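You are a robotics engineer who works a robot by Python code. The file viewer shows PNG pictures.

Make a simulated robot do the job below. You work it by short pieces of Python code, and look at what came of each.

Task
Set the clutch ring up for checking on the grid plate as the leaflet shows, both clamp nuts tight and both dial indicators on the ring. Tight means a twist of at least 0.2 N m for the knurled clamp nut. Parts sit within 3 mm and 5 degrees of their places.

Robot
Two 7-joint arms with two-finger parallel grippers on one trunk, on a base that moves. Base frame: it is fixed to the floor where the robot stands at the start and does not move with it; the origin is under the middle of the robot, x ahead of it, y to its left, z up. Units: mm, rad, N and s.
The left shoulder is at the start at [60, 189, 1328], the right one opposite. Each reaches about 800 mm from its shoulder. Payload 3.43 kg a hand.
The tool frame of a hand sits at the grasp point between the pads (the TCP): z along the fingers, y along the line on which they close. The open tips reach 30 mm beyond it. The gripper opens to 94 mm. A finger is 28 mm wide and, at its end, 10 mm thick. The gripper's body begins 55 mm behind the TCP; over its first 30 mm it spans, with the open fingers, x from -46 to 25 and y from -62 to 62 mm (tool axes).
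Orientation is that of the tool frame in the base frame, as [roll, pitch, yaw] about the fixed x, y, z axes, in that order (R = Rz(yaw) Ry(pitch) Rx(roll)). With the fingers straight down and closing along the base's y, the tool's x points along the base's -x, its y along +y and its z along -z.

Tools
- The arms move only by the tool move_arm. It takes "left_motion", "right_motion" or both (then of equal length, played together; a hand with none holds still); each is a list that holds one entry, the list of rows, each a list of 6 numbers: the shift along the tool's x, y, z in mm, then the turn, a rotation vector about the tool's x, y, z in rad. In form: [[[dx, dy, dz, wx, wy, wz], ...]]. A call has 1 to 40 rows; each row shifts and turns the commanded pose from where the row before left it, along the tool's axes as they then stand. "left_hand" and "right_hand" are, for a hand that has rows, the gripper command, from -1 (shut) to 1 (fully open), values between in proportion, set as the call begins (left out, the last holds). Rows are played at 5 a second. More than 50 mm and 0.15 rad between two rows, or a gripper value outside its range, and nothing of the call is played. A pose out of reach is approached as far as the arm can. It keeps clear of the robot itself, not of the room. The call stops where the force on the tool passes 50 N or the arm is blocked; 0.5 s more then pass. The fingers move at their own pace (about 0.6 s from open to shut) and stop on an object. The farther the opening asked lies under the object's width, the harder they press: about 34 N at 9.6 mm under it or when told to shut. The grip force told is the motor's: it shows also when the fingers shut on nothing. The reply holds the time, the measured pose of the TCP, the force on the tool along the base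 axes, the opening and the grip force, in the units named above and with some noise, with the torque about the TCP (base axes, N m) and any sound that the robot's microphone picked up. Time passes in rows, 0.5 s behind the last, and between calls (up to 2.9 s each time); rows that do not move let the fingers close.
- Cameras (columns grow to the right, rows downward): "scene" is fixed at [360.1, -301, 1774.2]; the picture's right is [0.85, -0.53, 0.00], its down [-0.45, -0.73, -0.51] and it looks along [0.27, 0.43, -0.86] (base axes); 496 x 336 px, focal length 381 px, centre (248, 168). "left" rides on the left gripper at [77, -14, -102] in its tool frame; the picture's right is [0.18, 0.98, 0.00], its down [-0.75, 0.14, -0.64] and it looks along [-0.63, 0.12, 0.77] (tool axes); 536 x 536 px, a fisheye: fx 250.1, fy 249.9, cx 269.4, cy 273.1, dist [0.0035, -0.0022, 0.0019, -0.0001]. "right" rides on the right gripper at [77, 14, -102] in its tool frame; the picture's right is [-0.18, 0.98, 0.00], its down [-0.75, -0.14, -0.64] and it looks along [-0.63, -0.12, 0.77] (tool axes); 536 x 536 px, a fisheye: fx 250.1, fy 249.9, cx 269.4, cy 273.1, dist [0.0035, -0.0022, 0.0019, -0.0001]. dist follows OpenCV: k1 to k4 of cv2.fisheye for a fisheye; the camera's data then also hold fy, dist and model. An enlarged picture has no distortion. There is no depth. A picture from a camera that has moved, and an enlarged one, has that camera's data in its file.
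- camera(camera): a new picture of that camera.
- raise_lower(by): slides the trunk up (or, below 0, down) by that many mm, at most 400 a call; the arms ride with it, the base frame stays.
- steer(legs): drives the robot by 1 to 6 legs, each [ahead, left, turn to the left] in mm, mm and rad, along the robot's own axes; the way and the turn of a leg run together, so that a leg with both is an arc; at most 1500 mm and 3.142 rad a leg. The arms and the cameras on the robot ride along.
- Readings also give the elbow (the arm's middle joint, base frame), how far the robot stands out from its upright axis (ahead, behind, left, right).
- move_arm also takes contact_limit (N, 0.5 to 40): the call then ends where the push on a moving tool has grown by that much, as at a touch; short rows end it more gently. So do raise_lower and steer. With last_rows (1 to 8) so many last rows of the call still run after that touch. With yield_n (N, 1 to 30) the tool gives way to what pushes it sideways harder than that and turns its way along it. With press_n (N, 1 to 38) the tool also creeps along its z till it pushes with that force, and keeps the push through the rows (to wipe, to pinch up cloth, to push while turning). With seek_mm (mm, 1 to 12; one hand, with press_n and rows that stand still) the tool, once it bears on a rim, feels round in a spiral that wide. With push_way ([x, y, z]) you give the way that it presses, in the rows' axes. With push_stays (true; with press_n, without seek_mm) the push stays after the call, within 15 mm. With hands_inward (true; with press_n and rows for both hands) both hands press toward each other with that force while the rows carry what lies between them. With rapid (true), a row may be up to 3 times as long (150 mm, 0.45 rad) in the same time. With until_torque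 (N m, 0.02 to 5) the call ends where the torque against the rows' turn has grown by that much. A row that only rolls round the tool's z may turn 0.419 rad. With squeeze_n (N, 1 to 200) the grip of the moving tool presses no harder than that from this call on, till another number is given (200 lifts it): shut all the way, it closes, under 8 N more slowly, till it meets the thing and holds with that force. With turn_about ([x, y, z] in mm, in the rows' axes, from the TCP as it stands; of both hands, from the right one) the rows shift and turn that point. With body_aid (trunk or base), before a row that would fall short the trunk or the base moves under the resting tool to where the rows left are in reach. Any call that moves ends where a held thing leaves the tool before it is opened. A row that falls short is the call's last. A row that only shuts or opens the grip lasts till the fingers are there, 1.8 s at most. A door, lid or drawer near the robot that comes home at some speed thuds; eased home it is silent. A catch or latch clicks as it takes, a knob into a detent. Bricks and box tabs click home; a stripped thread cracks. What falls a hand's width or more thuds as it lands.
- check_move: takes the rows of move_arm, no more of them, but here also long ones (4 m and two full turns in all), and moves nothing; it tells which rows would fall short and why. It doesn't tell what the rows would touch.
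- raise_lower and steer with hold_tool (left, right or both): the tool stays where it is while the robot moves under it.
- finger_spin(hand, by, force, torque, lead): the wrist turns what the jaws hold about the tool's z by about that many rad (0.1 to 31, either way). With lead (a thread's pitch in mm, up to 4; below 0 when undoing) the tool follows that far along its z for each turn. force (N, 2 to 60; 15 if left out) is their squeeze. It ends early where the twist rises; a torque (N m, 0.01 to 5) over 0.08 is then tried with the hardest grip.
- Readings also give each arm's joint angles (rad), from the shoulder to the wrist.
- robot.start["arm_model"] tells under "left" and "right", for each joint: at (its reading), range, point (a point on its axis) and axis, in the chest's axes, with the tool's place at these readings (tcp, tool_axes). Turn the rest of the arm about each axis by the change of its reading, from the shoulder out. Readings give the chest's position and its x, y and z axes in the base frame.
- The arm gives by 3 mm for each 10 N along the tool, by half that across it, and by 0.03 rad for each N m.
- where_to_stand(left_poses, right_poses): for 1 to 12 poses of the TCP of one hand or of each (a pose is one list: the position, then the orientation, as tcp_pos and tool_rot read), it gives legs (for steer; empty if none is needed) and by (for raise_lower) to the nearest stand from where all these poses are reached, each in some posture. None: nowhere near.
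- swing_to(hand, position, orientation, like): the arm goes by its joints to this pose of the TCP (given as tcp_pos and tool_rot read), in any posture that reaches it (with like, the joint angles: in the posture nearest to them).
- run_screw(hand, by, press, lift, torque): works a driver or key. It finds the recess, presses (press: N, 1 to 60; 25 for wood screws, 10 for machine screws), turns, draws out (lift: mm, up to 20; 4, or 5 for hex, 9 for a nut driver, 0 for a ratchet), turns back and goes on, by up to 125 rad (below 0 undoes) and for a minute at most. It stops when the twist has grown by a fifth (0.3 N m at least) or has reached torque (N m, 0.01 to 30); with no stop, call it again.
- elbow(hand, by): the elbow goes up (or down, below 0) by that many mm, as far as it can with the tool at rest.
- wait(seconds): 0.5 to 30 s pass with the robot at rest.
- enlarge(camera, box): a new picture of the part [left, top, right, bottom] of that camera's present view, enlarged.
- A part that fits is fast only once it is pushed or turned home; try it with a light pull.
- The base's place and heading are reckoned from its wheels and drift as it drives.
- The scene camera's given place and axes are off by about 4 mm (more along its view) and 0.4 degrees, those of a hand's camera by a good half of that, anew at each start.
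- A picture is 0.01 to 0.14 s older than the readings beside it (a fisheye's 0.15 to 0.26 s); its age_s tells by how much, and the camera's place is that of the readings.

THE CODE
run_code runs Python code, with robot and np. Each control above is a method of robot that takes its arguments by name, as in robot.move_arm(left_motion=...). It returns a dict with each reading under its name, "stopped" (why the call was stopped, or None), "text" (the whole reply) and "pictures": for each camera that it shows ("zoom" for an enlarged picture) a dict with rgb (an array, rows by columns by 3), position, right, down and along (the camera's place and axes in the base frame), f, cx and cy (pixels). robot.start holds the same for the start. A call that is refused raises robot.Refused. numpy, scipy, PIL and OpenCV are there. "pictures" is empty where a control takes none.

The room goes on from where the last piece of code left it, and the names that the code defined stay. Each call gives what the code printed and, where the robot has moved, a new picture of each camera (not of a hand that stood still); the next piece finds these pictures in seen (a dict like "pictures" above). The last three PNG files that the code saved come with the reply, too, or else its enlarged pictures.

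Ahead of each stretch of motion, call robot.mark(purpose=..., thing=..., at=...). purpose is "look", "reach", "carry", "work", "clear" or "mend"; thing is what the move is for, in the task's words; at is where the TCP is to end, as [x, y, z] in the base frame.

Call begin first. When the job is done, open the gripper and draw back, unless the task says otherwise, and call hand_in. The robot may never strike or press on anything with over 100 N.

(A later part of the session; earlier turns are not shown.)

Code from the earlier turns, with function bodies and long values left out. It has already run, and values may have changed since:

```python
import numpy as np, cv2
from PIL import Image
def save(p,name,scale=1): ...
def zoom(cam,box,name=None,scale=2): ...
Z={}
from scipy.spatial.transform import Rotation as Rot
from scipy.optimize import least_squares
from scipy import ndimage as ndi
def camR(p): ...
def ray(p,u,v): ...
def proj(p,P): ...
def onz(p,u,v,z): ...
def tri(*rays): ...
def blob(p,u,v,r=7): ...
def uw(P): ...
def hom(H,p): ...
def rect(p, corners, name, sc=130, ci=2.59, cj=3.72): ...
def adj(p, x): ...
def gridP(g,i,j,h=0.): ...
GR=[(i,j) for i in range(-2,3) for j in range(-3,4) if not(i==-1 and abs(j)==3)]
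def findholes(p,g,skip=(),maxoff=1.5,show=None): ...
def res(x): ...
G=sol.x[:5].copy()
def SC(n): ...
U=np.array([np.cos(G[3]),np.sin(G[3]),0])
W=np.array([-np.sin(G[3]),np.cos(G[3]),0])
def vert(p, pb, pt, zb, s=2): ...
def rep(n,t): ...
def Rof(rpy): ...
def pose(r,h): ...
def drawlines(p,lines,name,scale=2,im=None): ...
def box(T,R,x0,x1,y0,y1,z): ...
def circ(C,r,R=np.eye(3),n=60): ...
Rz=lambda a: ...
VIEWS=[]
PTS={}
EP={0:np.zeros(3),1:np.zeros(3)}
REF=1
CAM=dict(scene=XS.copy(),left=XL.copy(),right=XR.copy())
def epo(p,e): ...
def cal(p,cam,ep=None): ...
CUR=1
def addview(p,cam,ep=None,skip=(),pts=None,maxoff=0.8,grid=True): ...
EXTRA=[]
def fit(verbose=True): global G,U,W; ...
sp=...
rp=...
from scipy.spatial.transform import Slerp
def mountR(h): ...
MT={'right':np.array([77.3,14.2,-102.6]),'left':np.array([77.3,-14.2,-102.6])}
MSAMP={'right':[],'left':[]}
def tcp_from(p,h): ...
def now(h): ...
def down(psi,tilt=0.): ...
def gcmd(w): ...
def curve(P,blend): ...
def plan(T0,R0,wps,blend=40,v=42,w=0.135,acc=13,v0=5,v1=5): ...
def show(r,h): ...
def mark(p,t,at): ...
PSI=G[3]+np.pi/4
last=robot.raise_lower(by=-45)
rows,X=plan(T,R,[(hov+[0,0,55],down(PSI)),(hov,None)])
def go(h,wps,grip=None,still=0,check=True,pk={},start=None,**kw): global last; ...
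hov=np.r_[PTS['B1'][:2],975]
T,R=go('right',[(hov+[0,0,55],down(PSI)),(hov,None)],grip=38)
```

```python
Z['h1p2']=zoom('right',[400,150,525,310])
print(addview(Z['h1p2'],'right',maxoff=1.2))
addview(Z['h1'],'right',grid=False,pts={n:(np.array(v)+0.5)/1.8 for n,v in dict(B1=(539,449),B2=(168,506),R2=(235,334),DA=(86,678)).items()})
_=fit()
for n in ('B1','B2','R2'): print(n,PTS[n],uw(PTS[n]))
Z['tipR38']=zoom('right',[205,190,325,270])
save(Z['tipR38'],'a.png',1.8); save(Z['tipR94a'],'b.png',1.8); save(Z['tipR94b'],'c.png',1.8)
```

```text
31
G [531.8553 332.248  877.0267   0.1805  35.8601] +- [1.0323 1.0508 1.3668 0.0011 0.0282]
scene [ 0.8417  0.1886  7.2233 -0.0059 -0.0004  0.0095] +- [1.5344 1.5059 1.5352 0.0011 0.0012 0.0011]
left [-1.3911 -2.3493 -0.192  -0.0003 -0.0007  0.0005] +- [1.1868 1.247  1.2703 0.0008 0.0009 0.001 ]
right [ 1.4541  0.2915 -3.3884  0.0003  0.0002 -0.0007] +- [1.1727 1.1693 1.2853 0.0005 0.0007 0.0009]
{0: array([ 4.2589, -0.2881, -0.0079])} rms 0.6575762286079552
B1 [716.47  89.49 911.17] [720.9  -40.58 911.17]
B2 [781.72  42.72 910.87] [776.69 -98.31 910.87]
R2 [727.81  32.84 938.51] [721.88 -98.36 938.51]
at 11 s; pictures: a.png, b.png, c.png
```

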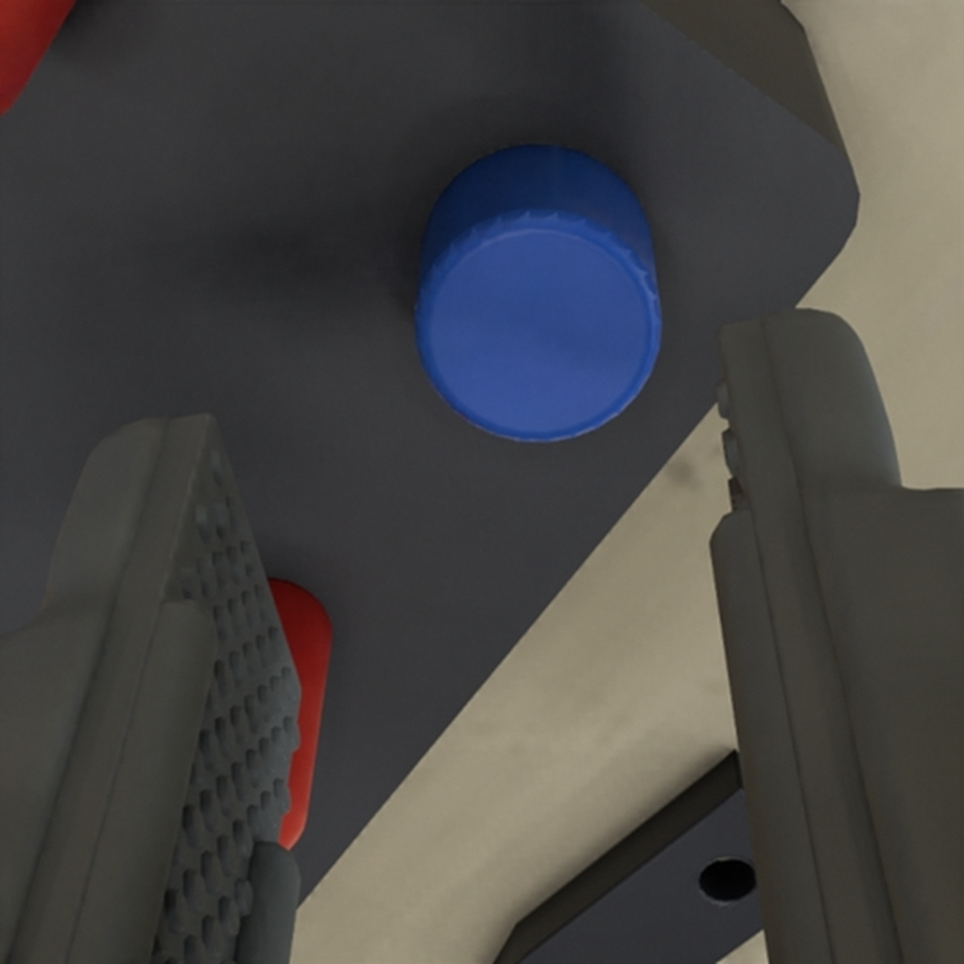

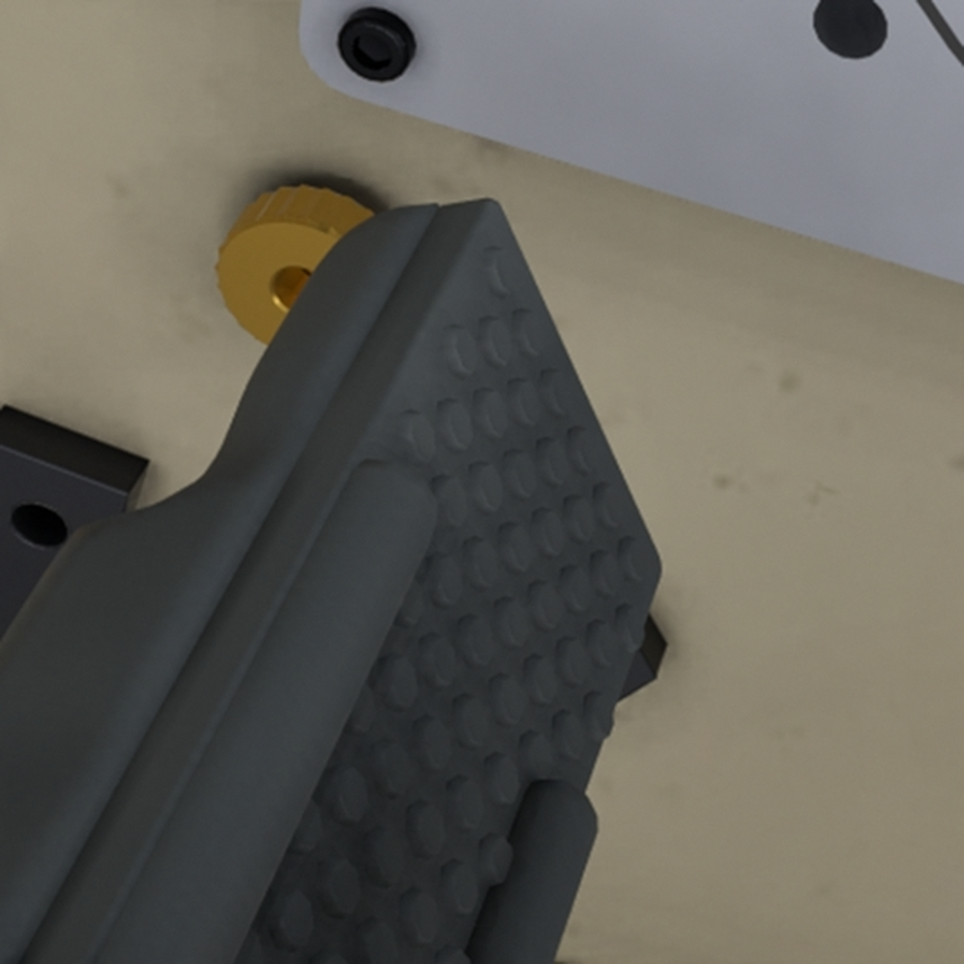

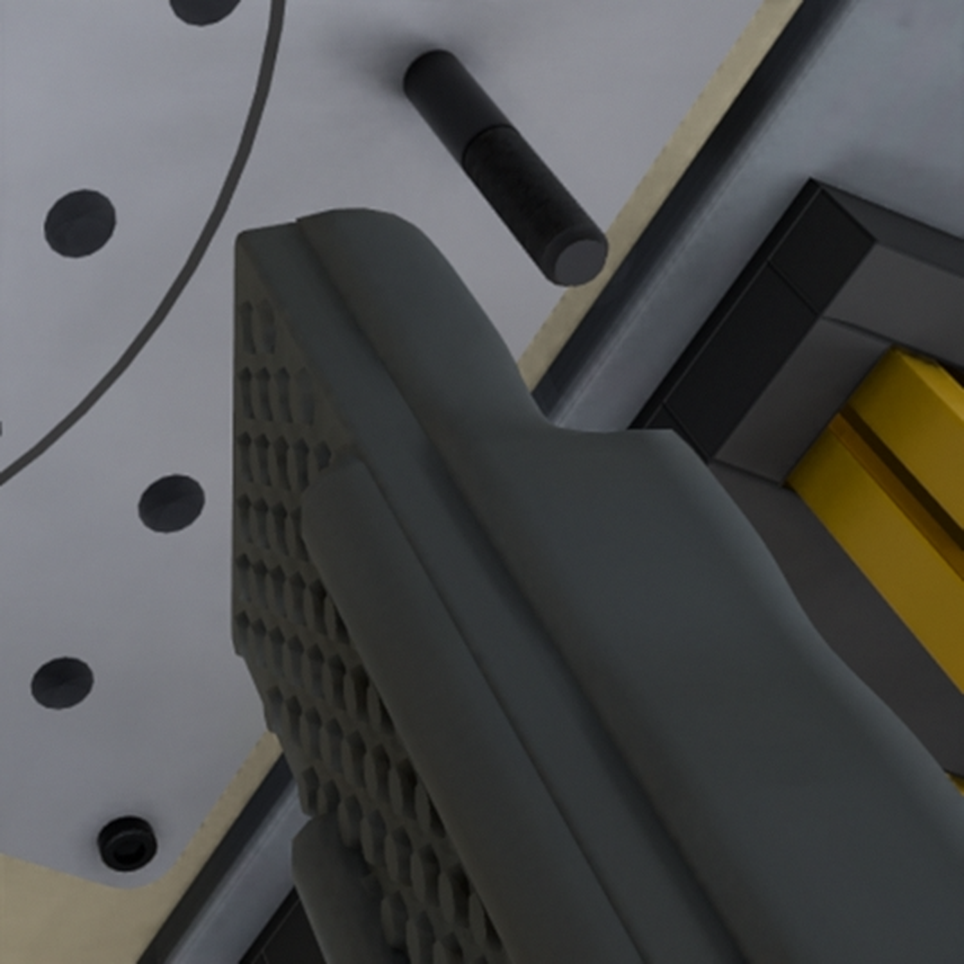

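```python
TIPOBS={'right':[(Z['tipR94a'],93.8,-1,1,(496,201)),(Z['tipR94a'],93.8,-1,-1,(662,568)),(Z['tipR94b'],93.8,1,1,(236,233)),(Z['tipR94b'],93.8,1,-1,(232,647)),
 (Z['tipR38'],38.2,-1,1,(212,414)),(Z['tipR38'],38.2,-1,-1,(301,690)),(Z['tipR38'],38.2,1,1,(720,328))]}
def tipres(h,xc,a,dl,ztip=30):
    r=[]
    for p,w,sy,sx,px in TIPOBS[h]:
        T,R=tcp_from(p,h); r+=list(proj(adj(p,xc),T+R@np.array([sx*a,sy*(w/2+dl),ztip]))-(np.array(px)+0.5)/1.8)
    return np.array(r)
s=least_squares(lambda x: np.r_[tipres('right',x[:6],x[6],x[7])/1.0,(x[3:6]-CAM['right'][3:])/0.001],np.r_[CAM['right'],12,0.5],x_scale='jac')
np.set_printoptions(precision=4); print(s.x,np.sqrt(np.diag(np.linalg.inv(s.jac.T@s.jac)))); np.set_printoptions(precision=2); print(s.fun)
print('shift in tool axes',mountR('right')@s.x[:3],'grid fit',mountR('right')@CAM['right'][:3])
# blue pad top circle in this view
def circfit(p,pts,s=1.8,z=None,r=None):
    def f(x):
        zz=x[2] if z is None else z; rr=x[3] if r is None else r
        return [np.linalg.norm(onz(p,(u+.5)/s,(v+.5)/s,zz)[:2]-x[:2])-rr for u,v in pts]+[1e-3*(x[2]-z0),1e-3*(x[3]-10)]
    z0=z if z is not None else 900; c0=np.mean([onz(p,u/s,v/s,z0) for u,v in pts],0)
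    o=least_squares(f,np.r_[c0,10]); return o.x,np.abs(o.fun).max()
top=[(415,320),(661,322),(540,441),(450,404),(625,408),(538,212),(455,243),(622,240)]
for z in (908,910,912): print(z,circfit(cal(Z['tipR38'],'right'),top,z=z))
```

```text
[ 2.1751 -0.0287 -3.0698  0.0002  0.0004 -0.0025 13.8366  0.8877] [0.1694 0.1868 0.5673 0.001  0.001  0.0007 0.0733 0.1516]
[-0.44 -1.56  1.17  2.11  0.16  1.97  0.13 -4.54 -0.33 -0.11 -0.08  2.97 -0.77 -0.18 -0.15  0.21 -1.73]
shift in tool axes [ 1.56  2.5  -2.33] grid fit [ 1.65  1.79 -2.78]
908 (array([717.83,  90.98, 908.  ,  12.07]), np.float64(0.13739238418454924))
910 (array([717.17,  90.3 , 910.  ,  11.93]), np.float64(0.13581838375640842))
912 (array([716.51,  89.63, 912.  ,  11.79]), np.float64(0.13424438333429833))
at 11 s; pictures: none, as the robot has not moved
```

```python
EXTRA[:]=[lambda g,cam,ep,pts: tipres('right',cam['right'],13.85,0.9)/2.0]
s=fit()
n1=len(s.x)-6*len(VIEWS)
for iv,(p,c,e,o,f) in enumerate(VIEWS):
    q=cal(p,c,e); dv=s.x[n1+6*iv:n1+6*iv+6]
    if o:
        K=np.array(list(o)); d=proj(q,gridP(G,K[:,0],K[:,1]))-np.array(list(o.values()))
        print(c,e,len(o),'mean',d.mean(0),'sd',d.std(0),'dv',dv[:3],dv[3:]*1000)
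    else: print(c,e,{n:(proj(q,PTS[n])-v).round(1).tolist() for n,v in f.items()})
print(np.array(MSAMP['right']))
print(PTS['B1'])
```

```text
G [531.4371 332.7784 876.6853   0.1802  35.8581] +- [0.2281 0.2031 0.3409 0.0007 0.0187]
scene [ 0.4724 -0.1496  7.8334 -0.0059 -0.0003  0.0097] +- [1.1752 1.1231 0.795  0.0011 0.0011 0.0008]
left [-0.7402 -2.3826  0.2422 -0.0003 -0.0008  0.0007] +- [0.3641 0.4589 0.415  0.0008 0.0008 0.0007]
right [ 2.1817  0.0539 -3.147   0.0004 -0.     -0.0005] +- [0.1234 0.155  0.3349 0.0005 0.0005 0.0006]
{0: array([ 3.6729, -0.3702, -0.0079])} rms 0.667867558983372
scene 0 32 mean [-0.  0.] sd [0.03 0.04] dv [-0. -0.  0.] [-0. -0.  0.]
left 0 29 mean [-0.97 -0.06] sd [0.08 0.06] dv [-0.09 -0.01 -0.03] [ 0.04 -1.11 -0.34]
right 0 33 mean [0.5  0.04] sd [0.05 0.04] dv [ 0.1  -0.   -0.01] [-0.01  0.33  0.17]
right 1 33 mean [-1.1  -1.33] sd [0.09 0.16] dv [-0.12 -0.09 -0.03] [ 1.69 -1.37 -0.42]
left 1 31 mean [ 1.47 -0.64] sd [0.18 0.05] dv [ 0.11 -0.08 -0.01] [0.86 1.82 1.06]
scene 0 {'B1': [-0.2, -0.1], 'B2': [-0.2, 0.4], 'B3': [-0.2, 0.3], 'R1': [0.1, -0.3], 'R2': [0.1, 0.1], 'R3': [0.1, -0.3], 'R4': [0.2, -0.3], 'Wp': [0.0, -0.1], 'Op': [-0.1, 0.2], 'DA': [0.1, 0.2], 'DB': [0.3, -0.5], 'hole': [-0.1, 0.3]}
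right 1 {'B1': [-0.0, 1.2], 'B2': [-0.0, 0.3], 'B3': [-0.1, 0.1], 'R1': [-0.0, -0.3], 'R2': [-0.1, -1.6], 'R3': [-0.0, -0.4], 'R4': [0.0, -0.4], 'Wp': [-0.0, -0.1], 'Op': [-0.0, 0.1], 'DA': [0.1, -0.5], 'DB': [0.0, -0.6], 'hole': [-0.0, 0.2]}
right 1 32 mean [0.09 0.53] sd [0.07 0.09] dv [0.03 0.08 0.04] [-0.65  0.02  0.2 ]
left 1 31 mean [0.28 1.11] sd [0.17 0.22] dv [-0.01  0.09  0.04] [-2.62 -0.03 -0.14]
right 1 31 mean [0.07 0.01] sd [0.1  0.06] dv [-0.02  0.01 -0.01] [-0.09  0.14 -0.06]
right 1 {'B1': [0.0, -0.4], 'B2': [-0.0, 0.1], 'R2': [-0.0, 0.5], 'DA': [-0.0, 0.3]}
[[ 0.43 -0.98 -0.85 -0.    0.   -0.  ]
 [ 1.55  1.38 -0.33  0.   -0.    0.  ]]
[715.97  89.98 910.8 ]
at 11 s; pictures: none, as the robot has not moved
```

```python
DV={}
def pkey(p): return tuple(np.round(np.r_[p['position'],p['along']],4))
def cal(p,cam,ep=None):
    ep=CUR if ep is None else ep
    return epo(adj(p,CAM[cam]+DV.get(pkey(p),0)),EP[0 if cam=='scene' else ep])
SP,SR=0.5,0.0012
def fit(verbose=True):
    global G,U,W
    eps=[e for e in EP if e!=REF]; names=list(PTS); ks=list(dict.fromkeys(pkey(v[0]) for v in VIEWS if v[1]!='scene'))
    x0=np.r_[G,CAM['scene'],CAM['left'],CAM['right'],np.concatenate([EP[e] for e in eps]),np.concatenate([PTS[n] for n in names]),np.concatenate([DV.get(k,np.zeros(6)) for k in ks])]
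    n0=23+3*len(eps); n1=n0+3*len(names); ki=[ks.index(pkey(v[0])) if v[1]!='scene' else None for v in VIEWS]
    arr=[(np.array(list(v[3])),np.array(list(v[3].values()))) for v in VIEWS]
    def un(x):
        cam=dict(scene=x[5:11],left=x[11:17],right=x[17:23]); ep={REF:np.zeros(3)}
        for i,e in enumerate(eps): ep[e]=x[23+3*i:26+3*i]
        return x[:5],cam,ep,{n:x[n0+3*i:n0+3*i+3] for i,n in enumerate(names)},x[n1:].reshape(-1,6)
    def res(x):
        g,cam,ep,pts,dv=un(x); r=[(dv[:,:3]/SP).ravel(),(dv[:,3:]/SR).ravel()]
        for (p,c,e,o,f),k,(K,V) in zip(VIEWS,ki,arr):
            q=epo(adj(p,cam[c]+(0 if k is None else dv[k])),ep[e])
            if o: r.append(((proj(q,gridP(g,K[:,0],K[:,1]))-V)/0.25).ravel())
            if f: r.append(((proj(q,np.array([pts[n] for n in f]))-np.array(list(f.values())))/0.7).ravel())
        r+= [cam['scene'][:3]/4,cam['scene'][3:]/0.005]
        for c in ('left','right'): r+=[cam[c][:3]/2,cam[c][3:]/0.003]
        for e in eps: r.append(ep[e]/np.array([6,6,0.015]))
        for fn in EXTRA: r.append(np.atleast_1d(fn(g,cam,ep,pts)))
        return np.concatenate(r)
    s=least_squares(res,x0,loss='soft_l1',x_scale='jac',f_scale=2.0,max_nfev=15)
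    g,cam,ep,pts,dv=un(s.x); G=g.copy(); CAM.update({k:v.copy() for k,v in cam.items()}); EP.update({k:v.copy() for k,v in ep.items()}); PTS.update({k:v.copy() for k,v in pts.items()}); DV.update({k:d.copy() for k,d in zip(ks,dv)})
    U=np.array([np.cos(G[3]),np.sin(G[3]),0]);W=np.array([-np.sin(G[3]),np.cos(G[3]),0])
    if verbose:
        sd=np.sqrt(np.diag(np.linalg.inv(s.jac.T@s.jac))); np.set_printoptions(precision=4)
        print('G',G,'+-',sd[:5])
        if verbose>1:
            for i,c in enumerate(('scene','left','right')): print(c,CAM[c],'+-',sd[5+6*i:11+6*i])
            print({e:EP[e] for e in eps},'rms',np.sqrt(np.mean(s.fun**2)))
        np.set_printoptions(precision=2)
        if verbose>1: print(np.c_[dv[:,:3],dv[:,3:]*1000][-8:])
    return s
s=fit(2)
def truetool(p,h):
    # tool pose from a calibrated picture
    q=cal(p,h); Rm=mountR(h); x=CAM[h]
    Rt=Rm@Rot.from_rotvec(x[3:]).as_matrix(); R=camR(q)@Rt.T; u,_,vt=np.linalg.svd(R); R=u@vt
    return q['position']-R@(MT[h]+Rm@x[:3]),R
def now(h): return truetool(robot.camera(camera=h)['pictures'][h],h)
print(now('right'),PTS['B1'],PTS['hole'])
print(circfit(cal(Z['tipR38'],'right'),top,z=PTS['B1'][2]-0.8))
```

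```text
G [531.3936 332.7546 876.6542   0.1815  35.8641] +- [0.4002 0.441  0.7111 0.0014 0.0642]
scene [ 1.1011  0.1004  8.2762 -0.0054 -0.0011  0.0087] +- [1.3227 1.1816 1.2851 0.001  0.0013 0.0015]
left [-0.8135 -2.2182  0.1029 -0.0002  0.0001 -0.    ] +- [0.7296 0.6971 0.6231 0.0011 0.0013 0.0013]
right [ 2.1613  0.0245 -3.1303  0.0003  0.0003 -0.0017] +- [0.1887 0.1779 0.3306 0.0008 0.0011 0.0011]
{0: array([ 3.8641, -0.6795, -0.0079])} rms 0.3263236687292718
[[-0.37 -0.01 -0.2   0.29 -0.73 -0.85]
 [ 0.36 -0.02  0.01 -0.23  0.39  0.48]
 [-0.14 -0.37 -0.2   1.03 -1.06 -0.62]
 [ 0.33 -0.52 -0.11  0.85  1.46  0.53]
 [ 0.1   0.23  0.02 -0.2  -0.06  0.31]
 [-0.02  0.37  0.33 -1.26 -0.53  0.29]
 [-0.3   0.23  0.02 -0.48  0.51  0.07]]
(array([719.02,  87.61, 977.4 ]), array([[-0.57, -0.82,  0.  ],
       [-0.82,  0.57, -0.  ],
       [-0.  , -0.  , -1.  ]])) [715.92  89.66 911.84] [846.79  -3.4  894.72]
(array([716.59,  90.39, 911.04,  11.85]), np.float64(0.13338706598060313))
at 11 s; pictures: none, as the robot has not moved
```

```python
ZR=894.6
gp=np.array([716.2,90.0,ZR+33.5])
mark('reach','blue rest pad',gp)
T,R=go('right',[(gp+[0,0,25],down(PSI)),(gp,None)],pk=dict(v=25))
print('err',T-gp)
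last=robot.move_arm(right_motion=[[[0]*6]],right_hand=-1); T,R=show(last,'right')
Z['g1']=zoom('right',[205,170,335,290],'a.png',1.8)
```

```text
t=12.4 right T=[717.16  90.98 927.75] uw=[721.8  -39.98 927.75] psi=0.9673 z=[0.0029, -0.0021, -1.0] F=[0.8, -0.1, 0.5] M=[0.0, 0.0, 0.01] w=38.2 gf=0.1 chest=1284.0 stop=None
    ["right joints allow a turn about the tool's z of: [3.665, -2.269]"]
err [ 0.96  0.98 -0.35]
t=12.9 right T=[716.65  91.9  927.91] uw=[721.47 -38.98 927.91] psi=0.9673 z=[-0.0001, 0.002, -1.0] F=[-0.3, -0.1, 2.3] M=[0.02, 0.0, -0.04] w=22.9 gf=34.0 chest=1284.0 stop=None
    ["right joints allow a turn about the tool's z of: [3.665, -2.269]"]
at 13 s; pictures: scene, right, a.png
```

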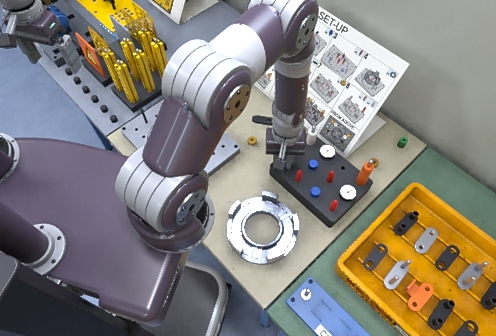

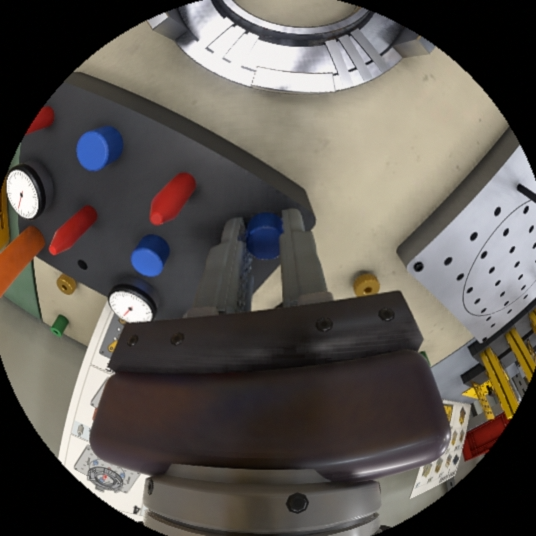

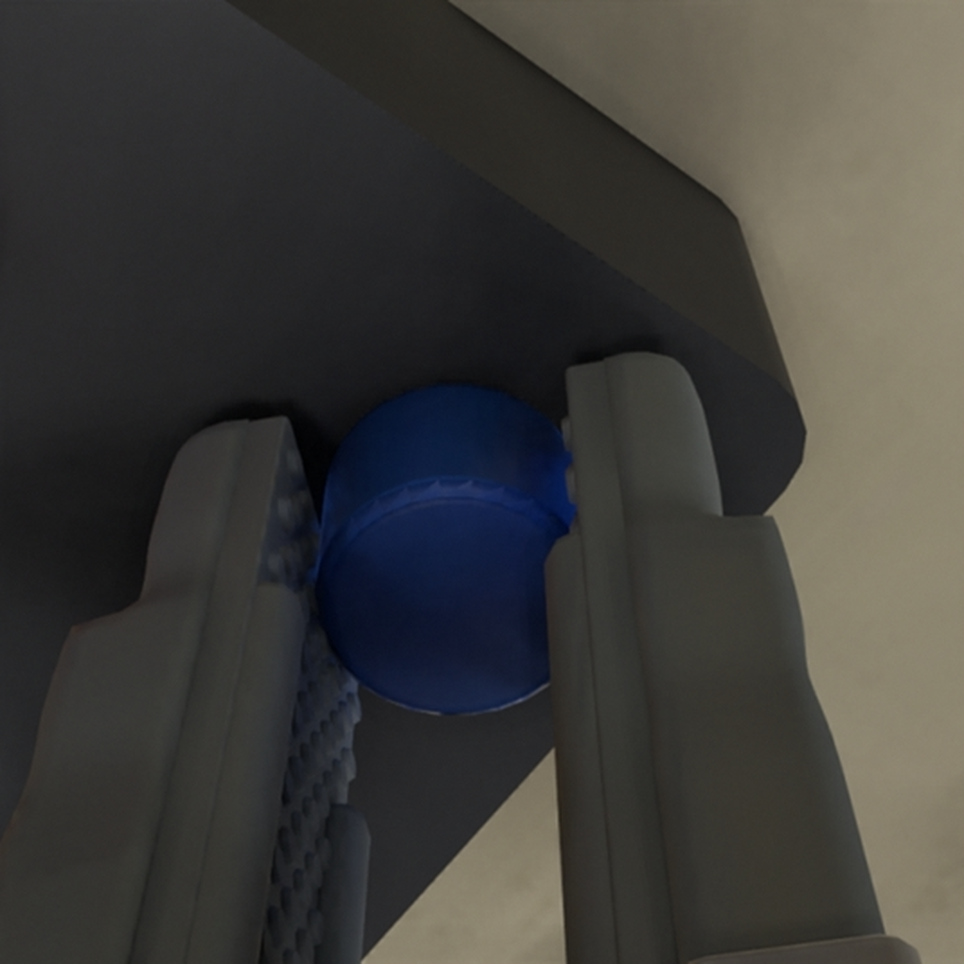

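```python
def boxfor(p,P,pad=8):
    q=proj(p,np.array(P)); lo=q.min(0)-pad; hi=q.max(0)+pad
    return [int(max(0,lo[0])),int(max(0,lo[1])),int(min(536,hi[0])),int(min(536,hi[1]))]
def locate(h,skip=(),maxoff=0.8,boxes=None,keep=True,pts=None,quiet=False):
    # refine the present pose on the plate's holes
    p0=robot.camera(camera=h)['pictures'][h]; q=cal(p0,h); K=np.array(GR); P=gridP(G,K[:,0],K[:,1]); uv=proj(q,P)
    T,R=truetool(p0,h)
    c=(P-q['position'])@camR(q); ang=np.arctan2(np.hypot(c[:,0],c[:,1]),c[:,2]); ok=(ang<1.15)
    if ok.sum()<4: print('plate not in view'); return T,R
    if boxes is None:
        boxes=[]; Pk=P[ok]; uvk=uv[ok]; ax=np.argmax(np.ptp(uvk,axis=0)); med=np.median(uvk[:,ax])
        if np.ptp(uvk,axis=0).max()>170: parts=[Pk[uvk[:,ax]<=med],Pk[uvk[:,ax]>med]]
        else: parts=[Pk]
        boxes=[boxfor(q,pp,12) for pp in parts]
    n0=len(VIEWS); n=[addview(zoom(h,b),h,skip=skip,maxoff=maxoff) for b in boxes]
    vs=VIEWS[n0:]; k=pkey(p0)
    def res(dv):
        r=[dv[:3]/0.7,dv[3:]/0.002]
        for p,c_,e,o,f in vs:
            if o:
                qq=epo(adj(p,CAM[h]+dv),EP[e]); KK=np.array(list(o)); r.append(((proj(qq,gridP(G,KK[:,0],KK[:,1]))-np.array(list(o.values())))/0.25).ravel())
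        return np.concatenate(r)
    s=least_squares(res,np.zeros(6),loss='soft_l1',f_scale=1.5,x_scale='jac'); DV[k]=s.x
    if not keep: del VIEWS[n0:]
    T,R=truetool(p0,h)
    if not quiet: print('holes',n,'rms',round(float(np.sqrt(np.mean(s.fun[6:]**2))*0.25),2) if len(s.fun)>6 else None,'dv',s.x[:3],s.x[3:]*1000,'T',T,'z',np.round(R[:,2],4).tolist(),'psi %.4f'%np.arctan2(-R[0,1],R[1,1]))
    return T,R
T,R=locate('right')
H=gridP(G,2,0); hov=H+[0,0,33.3+26]
mark('carry','blue rest pad',H+[0,0,33.3])
T,R=go('right',[(np.r_[T[:2],1008],None),(np.r_[H[:2],1008],down(PSI)),(hov,None)],start=(T,R),pk=dict(blend=45,v0=3,acc=10))
T,R=locate('right')
print('err',T-hov)
Z['c1']=zoom('right',[205,170,335,290],'a.png',1.8)
```

```text
holes [25] rms 0.16 dv [-0.73  1.   -0.4 ] [4.23 2.36 4.82] T [716.97  91.66 928.5 ] z [-0.0065, 0.0025, -1.0] psi 0.9651
t=16.5 right T=[602.81 343.96 930.99] uw=[655.   229.5  930.99] psi=0.9653 z=[0.0062, -0.0011, -1.0] F=[-1.1, 0.4, 2.4] M=[-0.02, 0.03, 0.0] w=22.9 gf=33.9 chest=1283.9 stop=None
    ["right joints allow a turn about the tool's z of: [2.793, -2.967]"]
holes [18, 20] rms 0.1 dv [ 1.64 -0.49 -0.91] [1.72 0.69 0.51] T [600.78 344.4  931.22] z [0.0044, -0.0017, -1.0] psi 0.9654
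err [-1.16 -1.31 -4.74]
at 17 s; pictures: scene, right, a.png
```

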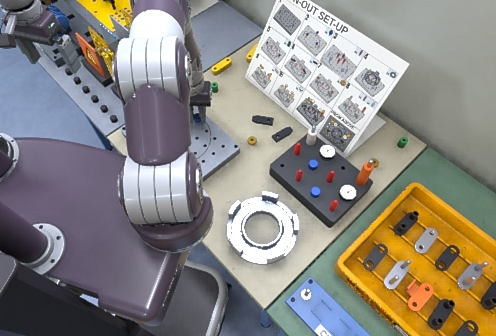

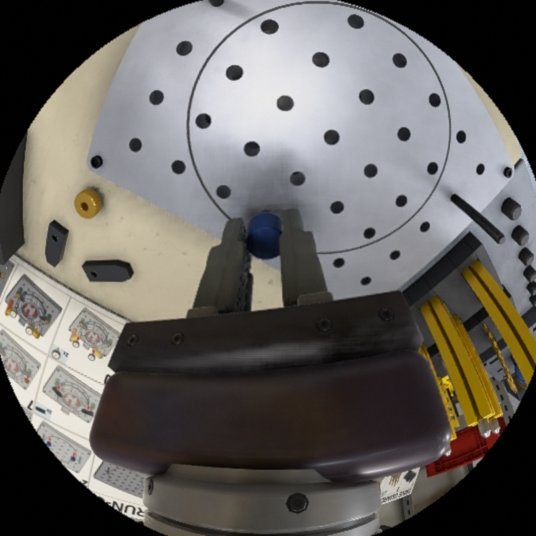

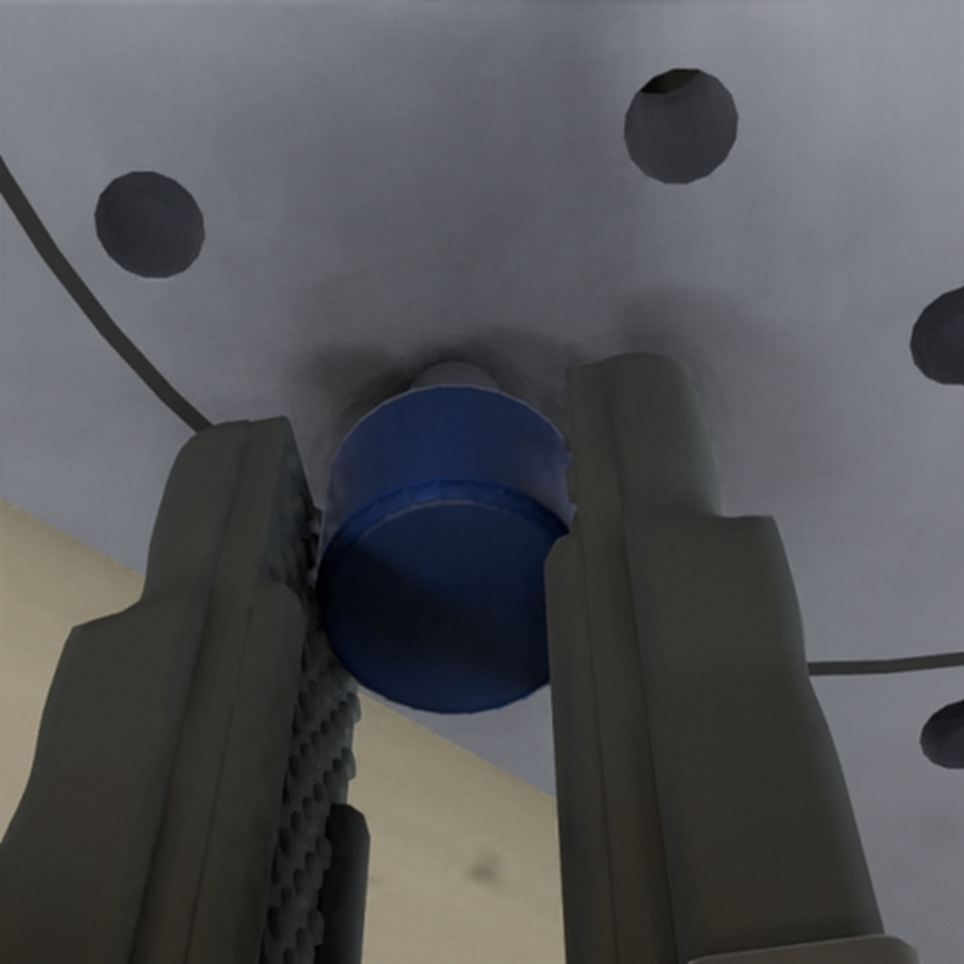

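```python
def intool(p,h):
    # the picture's camera expressed in the tool frame
    q=dict(p); Rm=mountR(h); x=CAM[h]; Rt=Rm@Rot.from_rotvec(x[3:]).as_matrix()
    q['position']=MT[h]+Rm@x[:3]; q['right'],q['down'],q['along']=Rt.T; return q
q=intool(Z['c1'],'right')
top=[(318,590),(455,714),(362,682),(530,692),(450,481),(380,503),(520,497)]
bot=[(455,385),(385,404),(340,447),(530,406),(560,437)]
def cyl(x):
    r=[np.linalg.norm(onz(q,(u+.5)/1.8,(v+.5)/1.8,x[2])[:2]-x[:2])-x[4] for u,v in top]
    r+=[np.linalg.norm(onz(q,(u+.5)/1.8,(v+.5)/1.8,x[3])[:2]-x[:2])-x[4] for u,v in bot]
    return r+[x[1]*3]
s=least_squares(cyl,[0,0,17,33,12]); print(s.x,np.abs(s.fun).max())
s=least_squares(lambda x: cyl(x)[:-1]+[3*(x[4]-12)],[0,0,17,33,12]); print(s.x,np.abs(s.fun).max())
for z in (46,48,50,52,54): print(z,[onz(q,(u+.5)/1.8,(v+.5)/1.8,z)[:2].round(2).tolist() for u,v in [(455,362),(412,385),(498,385)]])
qq=cal(Z['c1'],'right')
print('hole',circfit(qq,[(625,125),(738,125),(680,68),(680,184),(642,85),(720,167)],z=G[2]))
s=fit(2)
print(now('right'))
```

```text
[ 0.61  0.   17.22 34.66 11.57] 0.2316976084824134
[-2.29 -0.61 21.75 39.82 12.  ] 0.2416011148483328
46 [[8.81, 1.42], [7.25, -3.08], [5.75, 5.01]]
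48 [[7.89, 1.21], [6.3, -3.34], [4.79, 4.86]]
50 [[6.96, 1.01], [5.35, -3.6], [3.82, 4.7]]
52 [[6.03, 0.81], [4.4, -3.86], [2.85, 4.55]]
54 [[5.1, 0.61], [3.45, -4.12], [1.88, 4.39]]
hole (array([566.75, 339.17, 876.65,   5.22]), np.float64(0.09348073796973289))
G [531.6837 332.9236 876.3783   0.1806  35.8814] +- [0.3549 0.3844 0.5529 0.0013 0.0508]
scene [ 1.105   0.28    8.0526 -0.0054 -0.0007  0.0096] +- [1.3003 1.1779 1.1494 0.001  0.0013 0.0014]
left [-0.7629 -1.9778  0.3876 -0.0002 -0.0003  0.0006] +- [0.675  0.6687 0.6184 0.0011 0.0012 0.0012]
right [ 2.13    0.1875 -3.1193  0.0013  0.0004 -0.0005] +- [0.1709 0.167  0.332  0.0007 0.001  0.001 ]
{0: array([ 3.675 , -0.4694, -0.0078])} rms 0.42829512032088607
[[ 0.39 -0.08  0.18 -0.91 -0.12 -0.02]
 [-0.15 -0.25  0.07  0.4  -1.34 -1.01]
 [ 0.33 -0.47 -0.08  0.78  1.43  0.54]
 [ 0.07  0.35  0.3  -0.77 -0.26 -0.01]
 [-0.02  0.4   0.37 -1.34 -0.54  0.31]
 [-0.42  0.01  0.23 -1.12  0.1  -0.43]
 [-0.74  0.68 -0.44  2.36  1.23  3.74]
 [ 1.55 -0.56 -0.57  0.8   0.27  0.09]]
(array([601.06, 344.47, 930.99]), array([[-0.57, -0.82,  0.01],
       [-0.82,  0.57, -0.  ],
       [-0.  , -0.01, -1.  ]]))
at 17 s; pictures: none, as the robot has not moved
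```

```python
def rel(h,R,steps,**kw):
    # steps: base-frame shifts, one a row
    global last
    rows=[[float(a) for a in np.r_[R.T@np.array(d,float),0,0,0]] for d in steps]
    last=robot.move_arm(**{h+'_motion':[rows]},**kw); return show(last,h)
T,R=now('right')
H=gridP(G,2,0); off=np.array([1.1,0,52.]); tip=T+R@off; d=H-tip; print('to hole',d)
mark('carry','blue rest pad',H+[0,0,33.9])
dz=T[2]-(G[2]+33.9)
T,R=rel('right',R,[[d[0],d[1],0],[0,0,0],[0,0,-2],[0,0,-3]]+[[0,0,-(dz-5+1.0)/4]]*4,contact_limit=8)
T,R=locate('right'); print('height',T[2]-G[2])
Z['c1']=zoom('right',[205,170,335,290],'a.png',1.8)
```

```text
to hole [ 1.56  2.32 -2.61]
t=18.6 right T=[602.84 346.77 909.84] uw=[655.33 232.82 909.84] psi=0.9662 z=[0.0031, -0.0005, -1.0] F=[-1.9, 1.5, 0.8] M=[0.03, 0.1, 0.02] w=22.9 gf=33.9 chest=1283.9 stop=None
    ["right joints allow a turn about the tool's z of: [2.793, -2.967]"]
holes [27, 19] rms 0.13 dv [-0.11  0.25 -0.94] [-1.18 -0.96  0.32] T [602.8  346.4  910.82] z [0.0043, -0.0001, -1.0] psi 0.9653
height 34.44635737880435
at 19 s; pictures: scene, right, a.png
```

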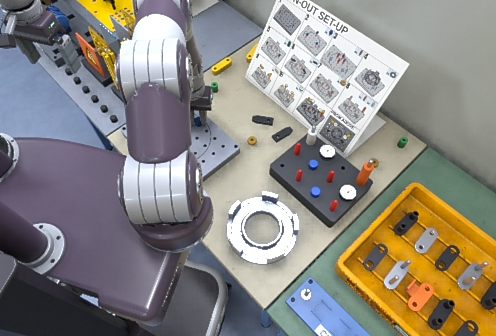

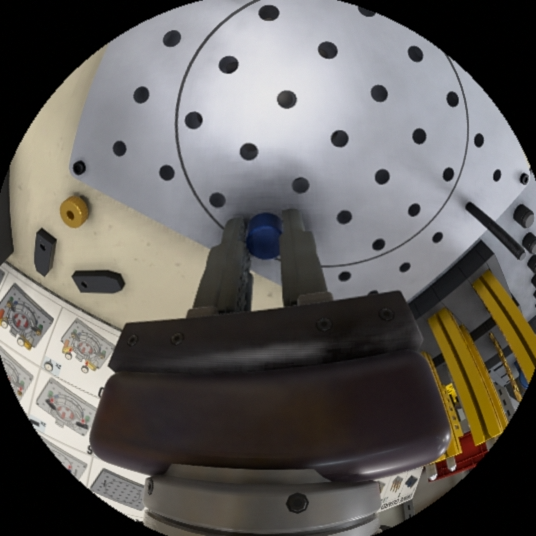

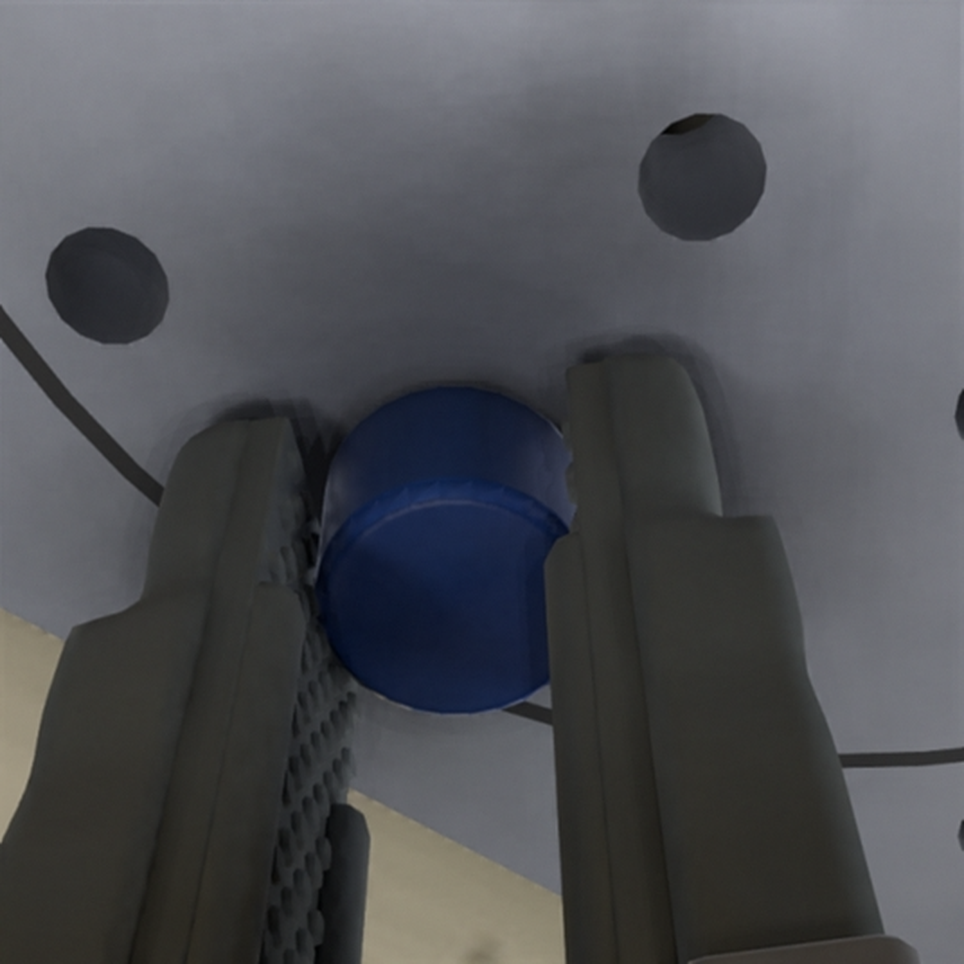

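```python
mark('work','blue rest pad',T-[0,0,0.5])
T,R=rel('right',R,[[0,0,-1.2],[0,0,-1.2]],contact_limit=6)
T,R=locate('right'); print('height',T[2]-G[2])
RF=R.copy()
def leave(h,T,R,wopen,wps,rise=None,grip=None,pk={}):
    # open, then rise and go on without turning unless a waypoint says so
    global last
    last=robot.move_arm(**{h+'_motion':[[[0.]*6]],h+'_hand':gcmd(wopen)})
    return go(h,wps,grip=grip,start=(T,R),pk=pk)
if T[2]-G[2]<35:
    mark('clear','blue rest pad',T+[0,0,60])
    last=robot.move_arm(right_motion=[[[0.]*6]],right_hand=gcmd(37)); show(last,'right')
    hov=np.r_[PTS['B2'][:2],962]
    mark('reach','blue rest pad',hov)
    T,R=go('right',[(np.r_[T[:2],990],None),(np.r_[hov[:2],995],None),(hov,None)],start=(T,RF),pk=dict(blend=40))
    print('err',T-hov)
    Z['h2']=zoom('right',[195,150,335,290],'a.png',1.8)
    T,R=locate('right',keep=False)
```

```text
t=19.2 right T=[602.9  346.73 909.85] uw=[655.38 232.76 909.85] psi=0.9666 z=[0.002, 0.0007, -1.0] F=[-1.1, -0.8, 6.0] M=[0.05, 0.06, -0.01] w=22.9 gf=34.0 chest=1283.9 stop=None
    ["right joints allow a turn about the tool's z of: [2.793, -2.967]"]
holes [27, 19] rms 0.12 dv [-0.38  0.13 -0.54] [-0.23  0.2   0.11] T [602.99 346.31 910.37] z [0.002, 0.0011, -1.0] psi 0.9667
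height 33.99083994146747
t=20.6 right T=[604.   347.61 909.96] uw=[656.62 233.43 909.96] psi=0.9656 z=[-0.0035, -0.0008, -1.0] F=[-0.1, 0.0, -0.6] M=[0.02, 0.05, 0.01] w=36.9 gf=0.0 chest=1283.7 stop=None
    ["right joints allow a turn about the tool's z of: [2.793, -2.967]"]
t=23.7 right T=[780.98  40.97 959.21] uw=[ 775.63 -100.01  959.21] psi=0.9656 z=[0.0041, -0.0021, -1.0] F=[0.9, 0.5, 0.2] M=[-0.03, 0.03, -0.01] w=36.9 gf=0.0 chest=1283.7 stop=None
    ["right joints allow a turn about the tool's z of: [3.84, -2.094]"]
err [ 0.09 -2.02 -2.79]
holes [19] rms 0.14 dv [-0.49 -0.58 -1.85] [ 0.71  1.39 -0.01] T [779.98  39.55 960.2 ] z [0.0029, -0.0019, -1.0] psi 0.9665
at 24 s; pictures: scene, right, a.png
```

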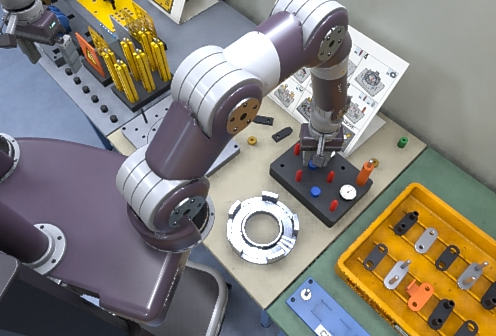

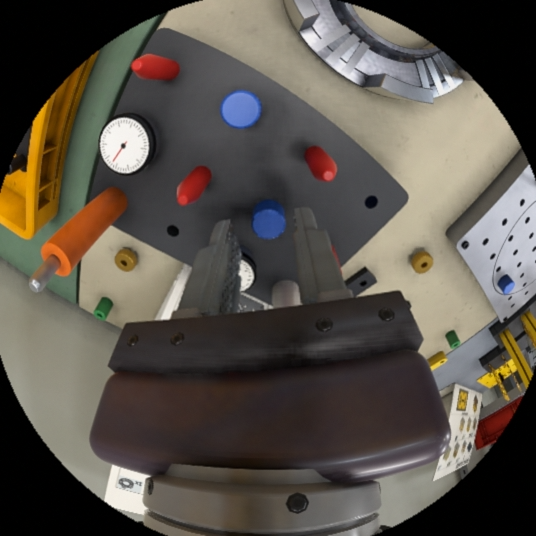

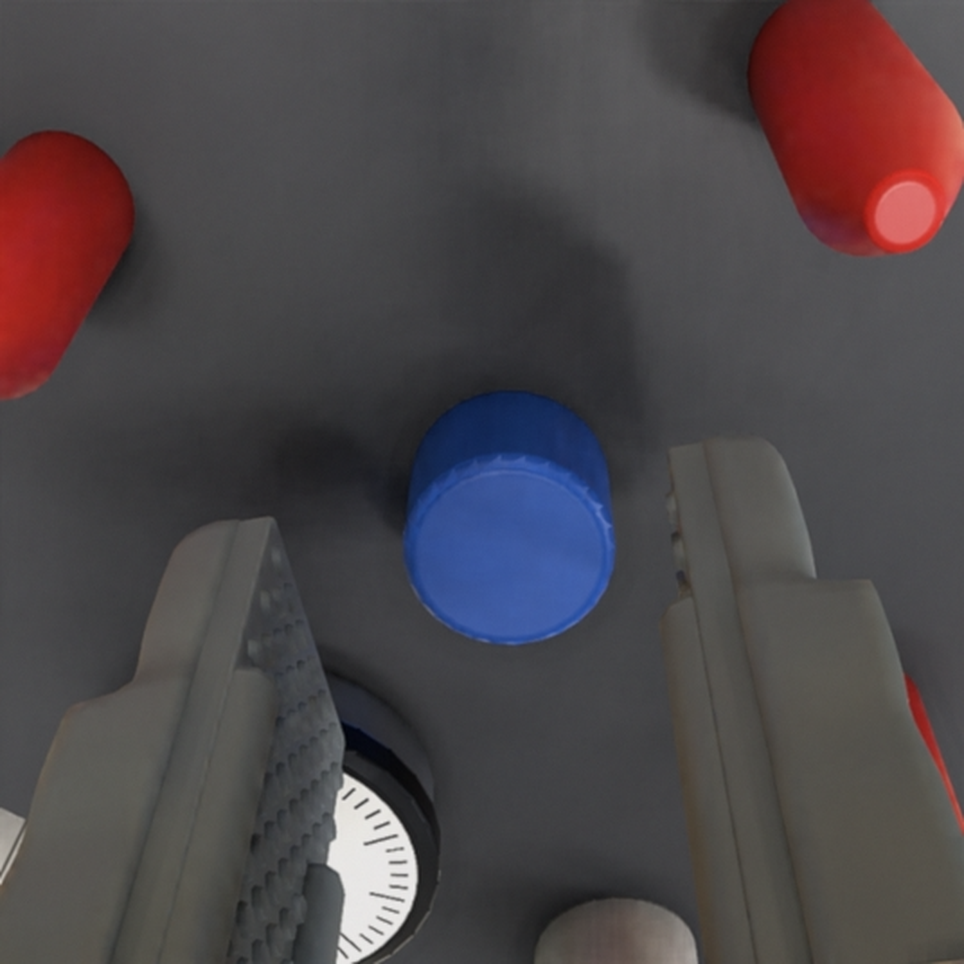

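```python
def colmask(im,col):
    f=cv2.GaussianBlur(im,(0,0),0.8).astype(float); r,g,b=f[...,0],f[...,1],f[...,2]; s=r+g+b+12
    if col=='blue': return (b-r)/s>0.17
    if col=='red': return (r-g)/s>0.22
    if col=='green': return (g-r)/s>0.11
    if col=='orange': return ((r-b)/s>0.28)&((r-g)/s>0.15)
    if col=='brass': return ((r-b)/s>0.24)&((r-g)/s<0.22)
    if col=='yellow': return ((r-b)/s>0.26)&((r-g)/s<0.2)
def hull(q,C,ax,prof):
    ax=ax/np.linalg.norm(ax); a=np.cross(ax,[0,1,0.]); a/=np.linalg.norm(a); b=np.cross(ax,a); t=np.linspace(0,2*np.pi,72,endpoint=False)
    P=np.concatenate([C+ax*h+r*(np.outer(np.cos(t),a)+np.outer(np.sin(t),b)) for r,h in prof]); uv=proj(q,P)
    return uv[cv2.convexHull(np.float32(uv),returnPoints=False).ravel()]
def sdist(poly,pts):
    e=np.roll(poly,-1,0)-poly; L=np.linalg.norm(e,axis=1); k=L>1e-6; n=np.c_[e[k,1],-e[k,0]]/L[k,None]
    if ((poly.mean(0)-poly[k])*n).sum(1).mean()>0: n=-n
    return (pts@n.T-(poly[k]*n).sum(1)).max(1)
def silfit(q,col,C0,ax,prof,sz=0.7,name=None,free=None,sxy=5,mask=None):
    m=(colmask(q['rgb'],col) if mask is None else mask).astype(np.uint8); h0=hull(q,C0,ax,prof)
    reg=np.zeros_like(m); cv2.fillPoly(reg,[np.int32(h0)],1); lab,n=ndi.label(m); cnt=np.bincount(lab[(reg>0)&(lab>0)],minlength=n+1); m=ndi.binary_fill_holes(lab==cnt.argmax()).astype(np.uint8)
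    big=cv2.resize(cv2.GaussianBlur(m.astype(np.float32),(0,0),1.0),None,fx=3,fy=3,interpolation=cv2.INTER_LINEAR)>0.5
    cs=max(cv2.findContours(big.astype(np.uint8),cv2.RETR_EXTERNAL,cv2.CHAIN_APPROX_NONE)[0],key=len)[::4,0]; pts=(cs+0.5)/3
    pts=pts[(pts.min(1)>2)&(pts[:,0]<m.shape[1]-2)&(pts[:,1]<m.shape[0]-2)]
    nf=0 if free is None else len(free[0]); pf=lambda x: prof if free is None else free[1](x[3:])
    x=np.r_[C0,free[0] if free else []]; use=np.ones(len(pts),bool)
    for fs,cut in ((4,10),(1.5,4),(0.7,2),(0.5,1.5)):
        f=lambda x: np.r_[(sdist(hull(q,x[:3],ax,pf(x)),pts[use])+0.17)*0.3,(x[2]-C0[2])/sz*0.5,(x[:2]-C0[:2])/sxy*0.3]
        x=least_squares(f,x,loss='cauchy',f_scale=fs*0.3).x; d=sdist(hull(q,x[:3],ax,pf(x)),pts); use=np.abs(d)<cut
    if name:
        im=cv2.resize(q['rgb'],None,fx=1.5,fy=1.5); cv2.polylines(im,[np.int32((hull(q,x[:3],ax,pf(x))*1.5-0.5)*8)],True,(255,255,0),1,cv2.LINE_AA,3); Image.fromarray(im).save(name)
    return x,round(float(use.mean()),2),round(float(d[use].std()),2)
BLUE=[(11.55,0),(11.55,16.4),(10.7,17.2)]
q=intool(Z['c1'],'right')
print(silfit(q,'blue',np.array([0.8,0,34.0]),np.array([0,0,-1.]),BLUE,sz=0.2,free=([11.55,16.4],lambda v:[(v[0],0),(v[0],v[1]),(v[0]-0.8,v[1]+0.8)]),name='a.png'))
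q=cal(Z['h2'],'right')
print(silfit(q,'blue',np.r_[PTS['B2'][:2],ZR],np.array([0,0,1.]),BLUE,sz=0.2,free=([11.55,16.4],lambda v:[(v[0],0),(v[0],v[1]),(v[0]-0.8,v[1]+0.8)]),name='b.png'),PTS['B2'],PTS['hole'])
q=cal(Z['tipR38'],'right')
print(silfit(q,'blue',np.r_[PTS['B1'][:2],ZR],np.array([0,0,1.]),BLUE,sz=0.2,free=([11.55,16.4],lambda v:[(v[0],0),(v[0],v[1]),(v[0]-0.8,v[1]+0.8)])),PTS['B1'])
Z['h2w']=zoom('right',[95,45,400,260],'c.png',1.8)
```

```text
(array([ 3.76, -0.52, 34.  ,  8.63, 24.67]), 0.35, 0.75)
(array([782.13,  43.44, 894.6 ,  12.  ,  16.74]), 0.99, 0.41) [780.89  43.   911.51] [846.97  -3.64 894.32]
(array([716.65,  90.04, 894.6 ,  11.97,  16.53]), 1.0, 0.31) [716.1   89.58 911.54]
at 24 s; pictures: a.png, b.png, c.png
```

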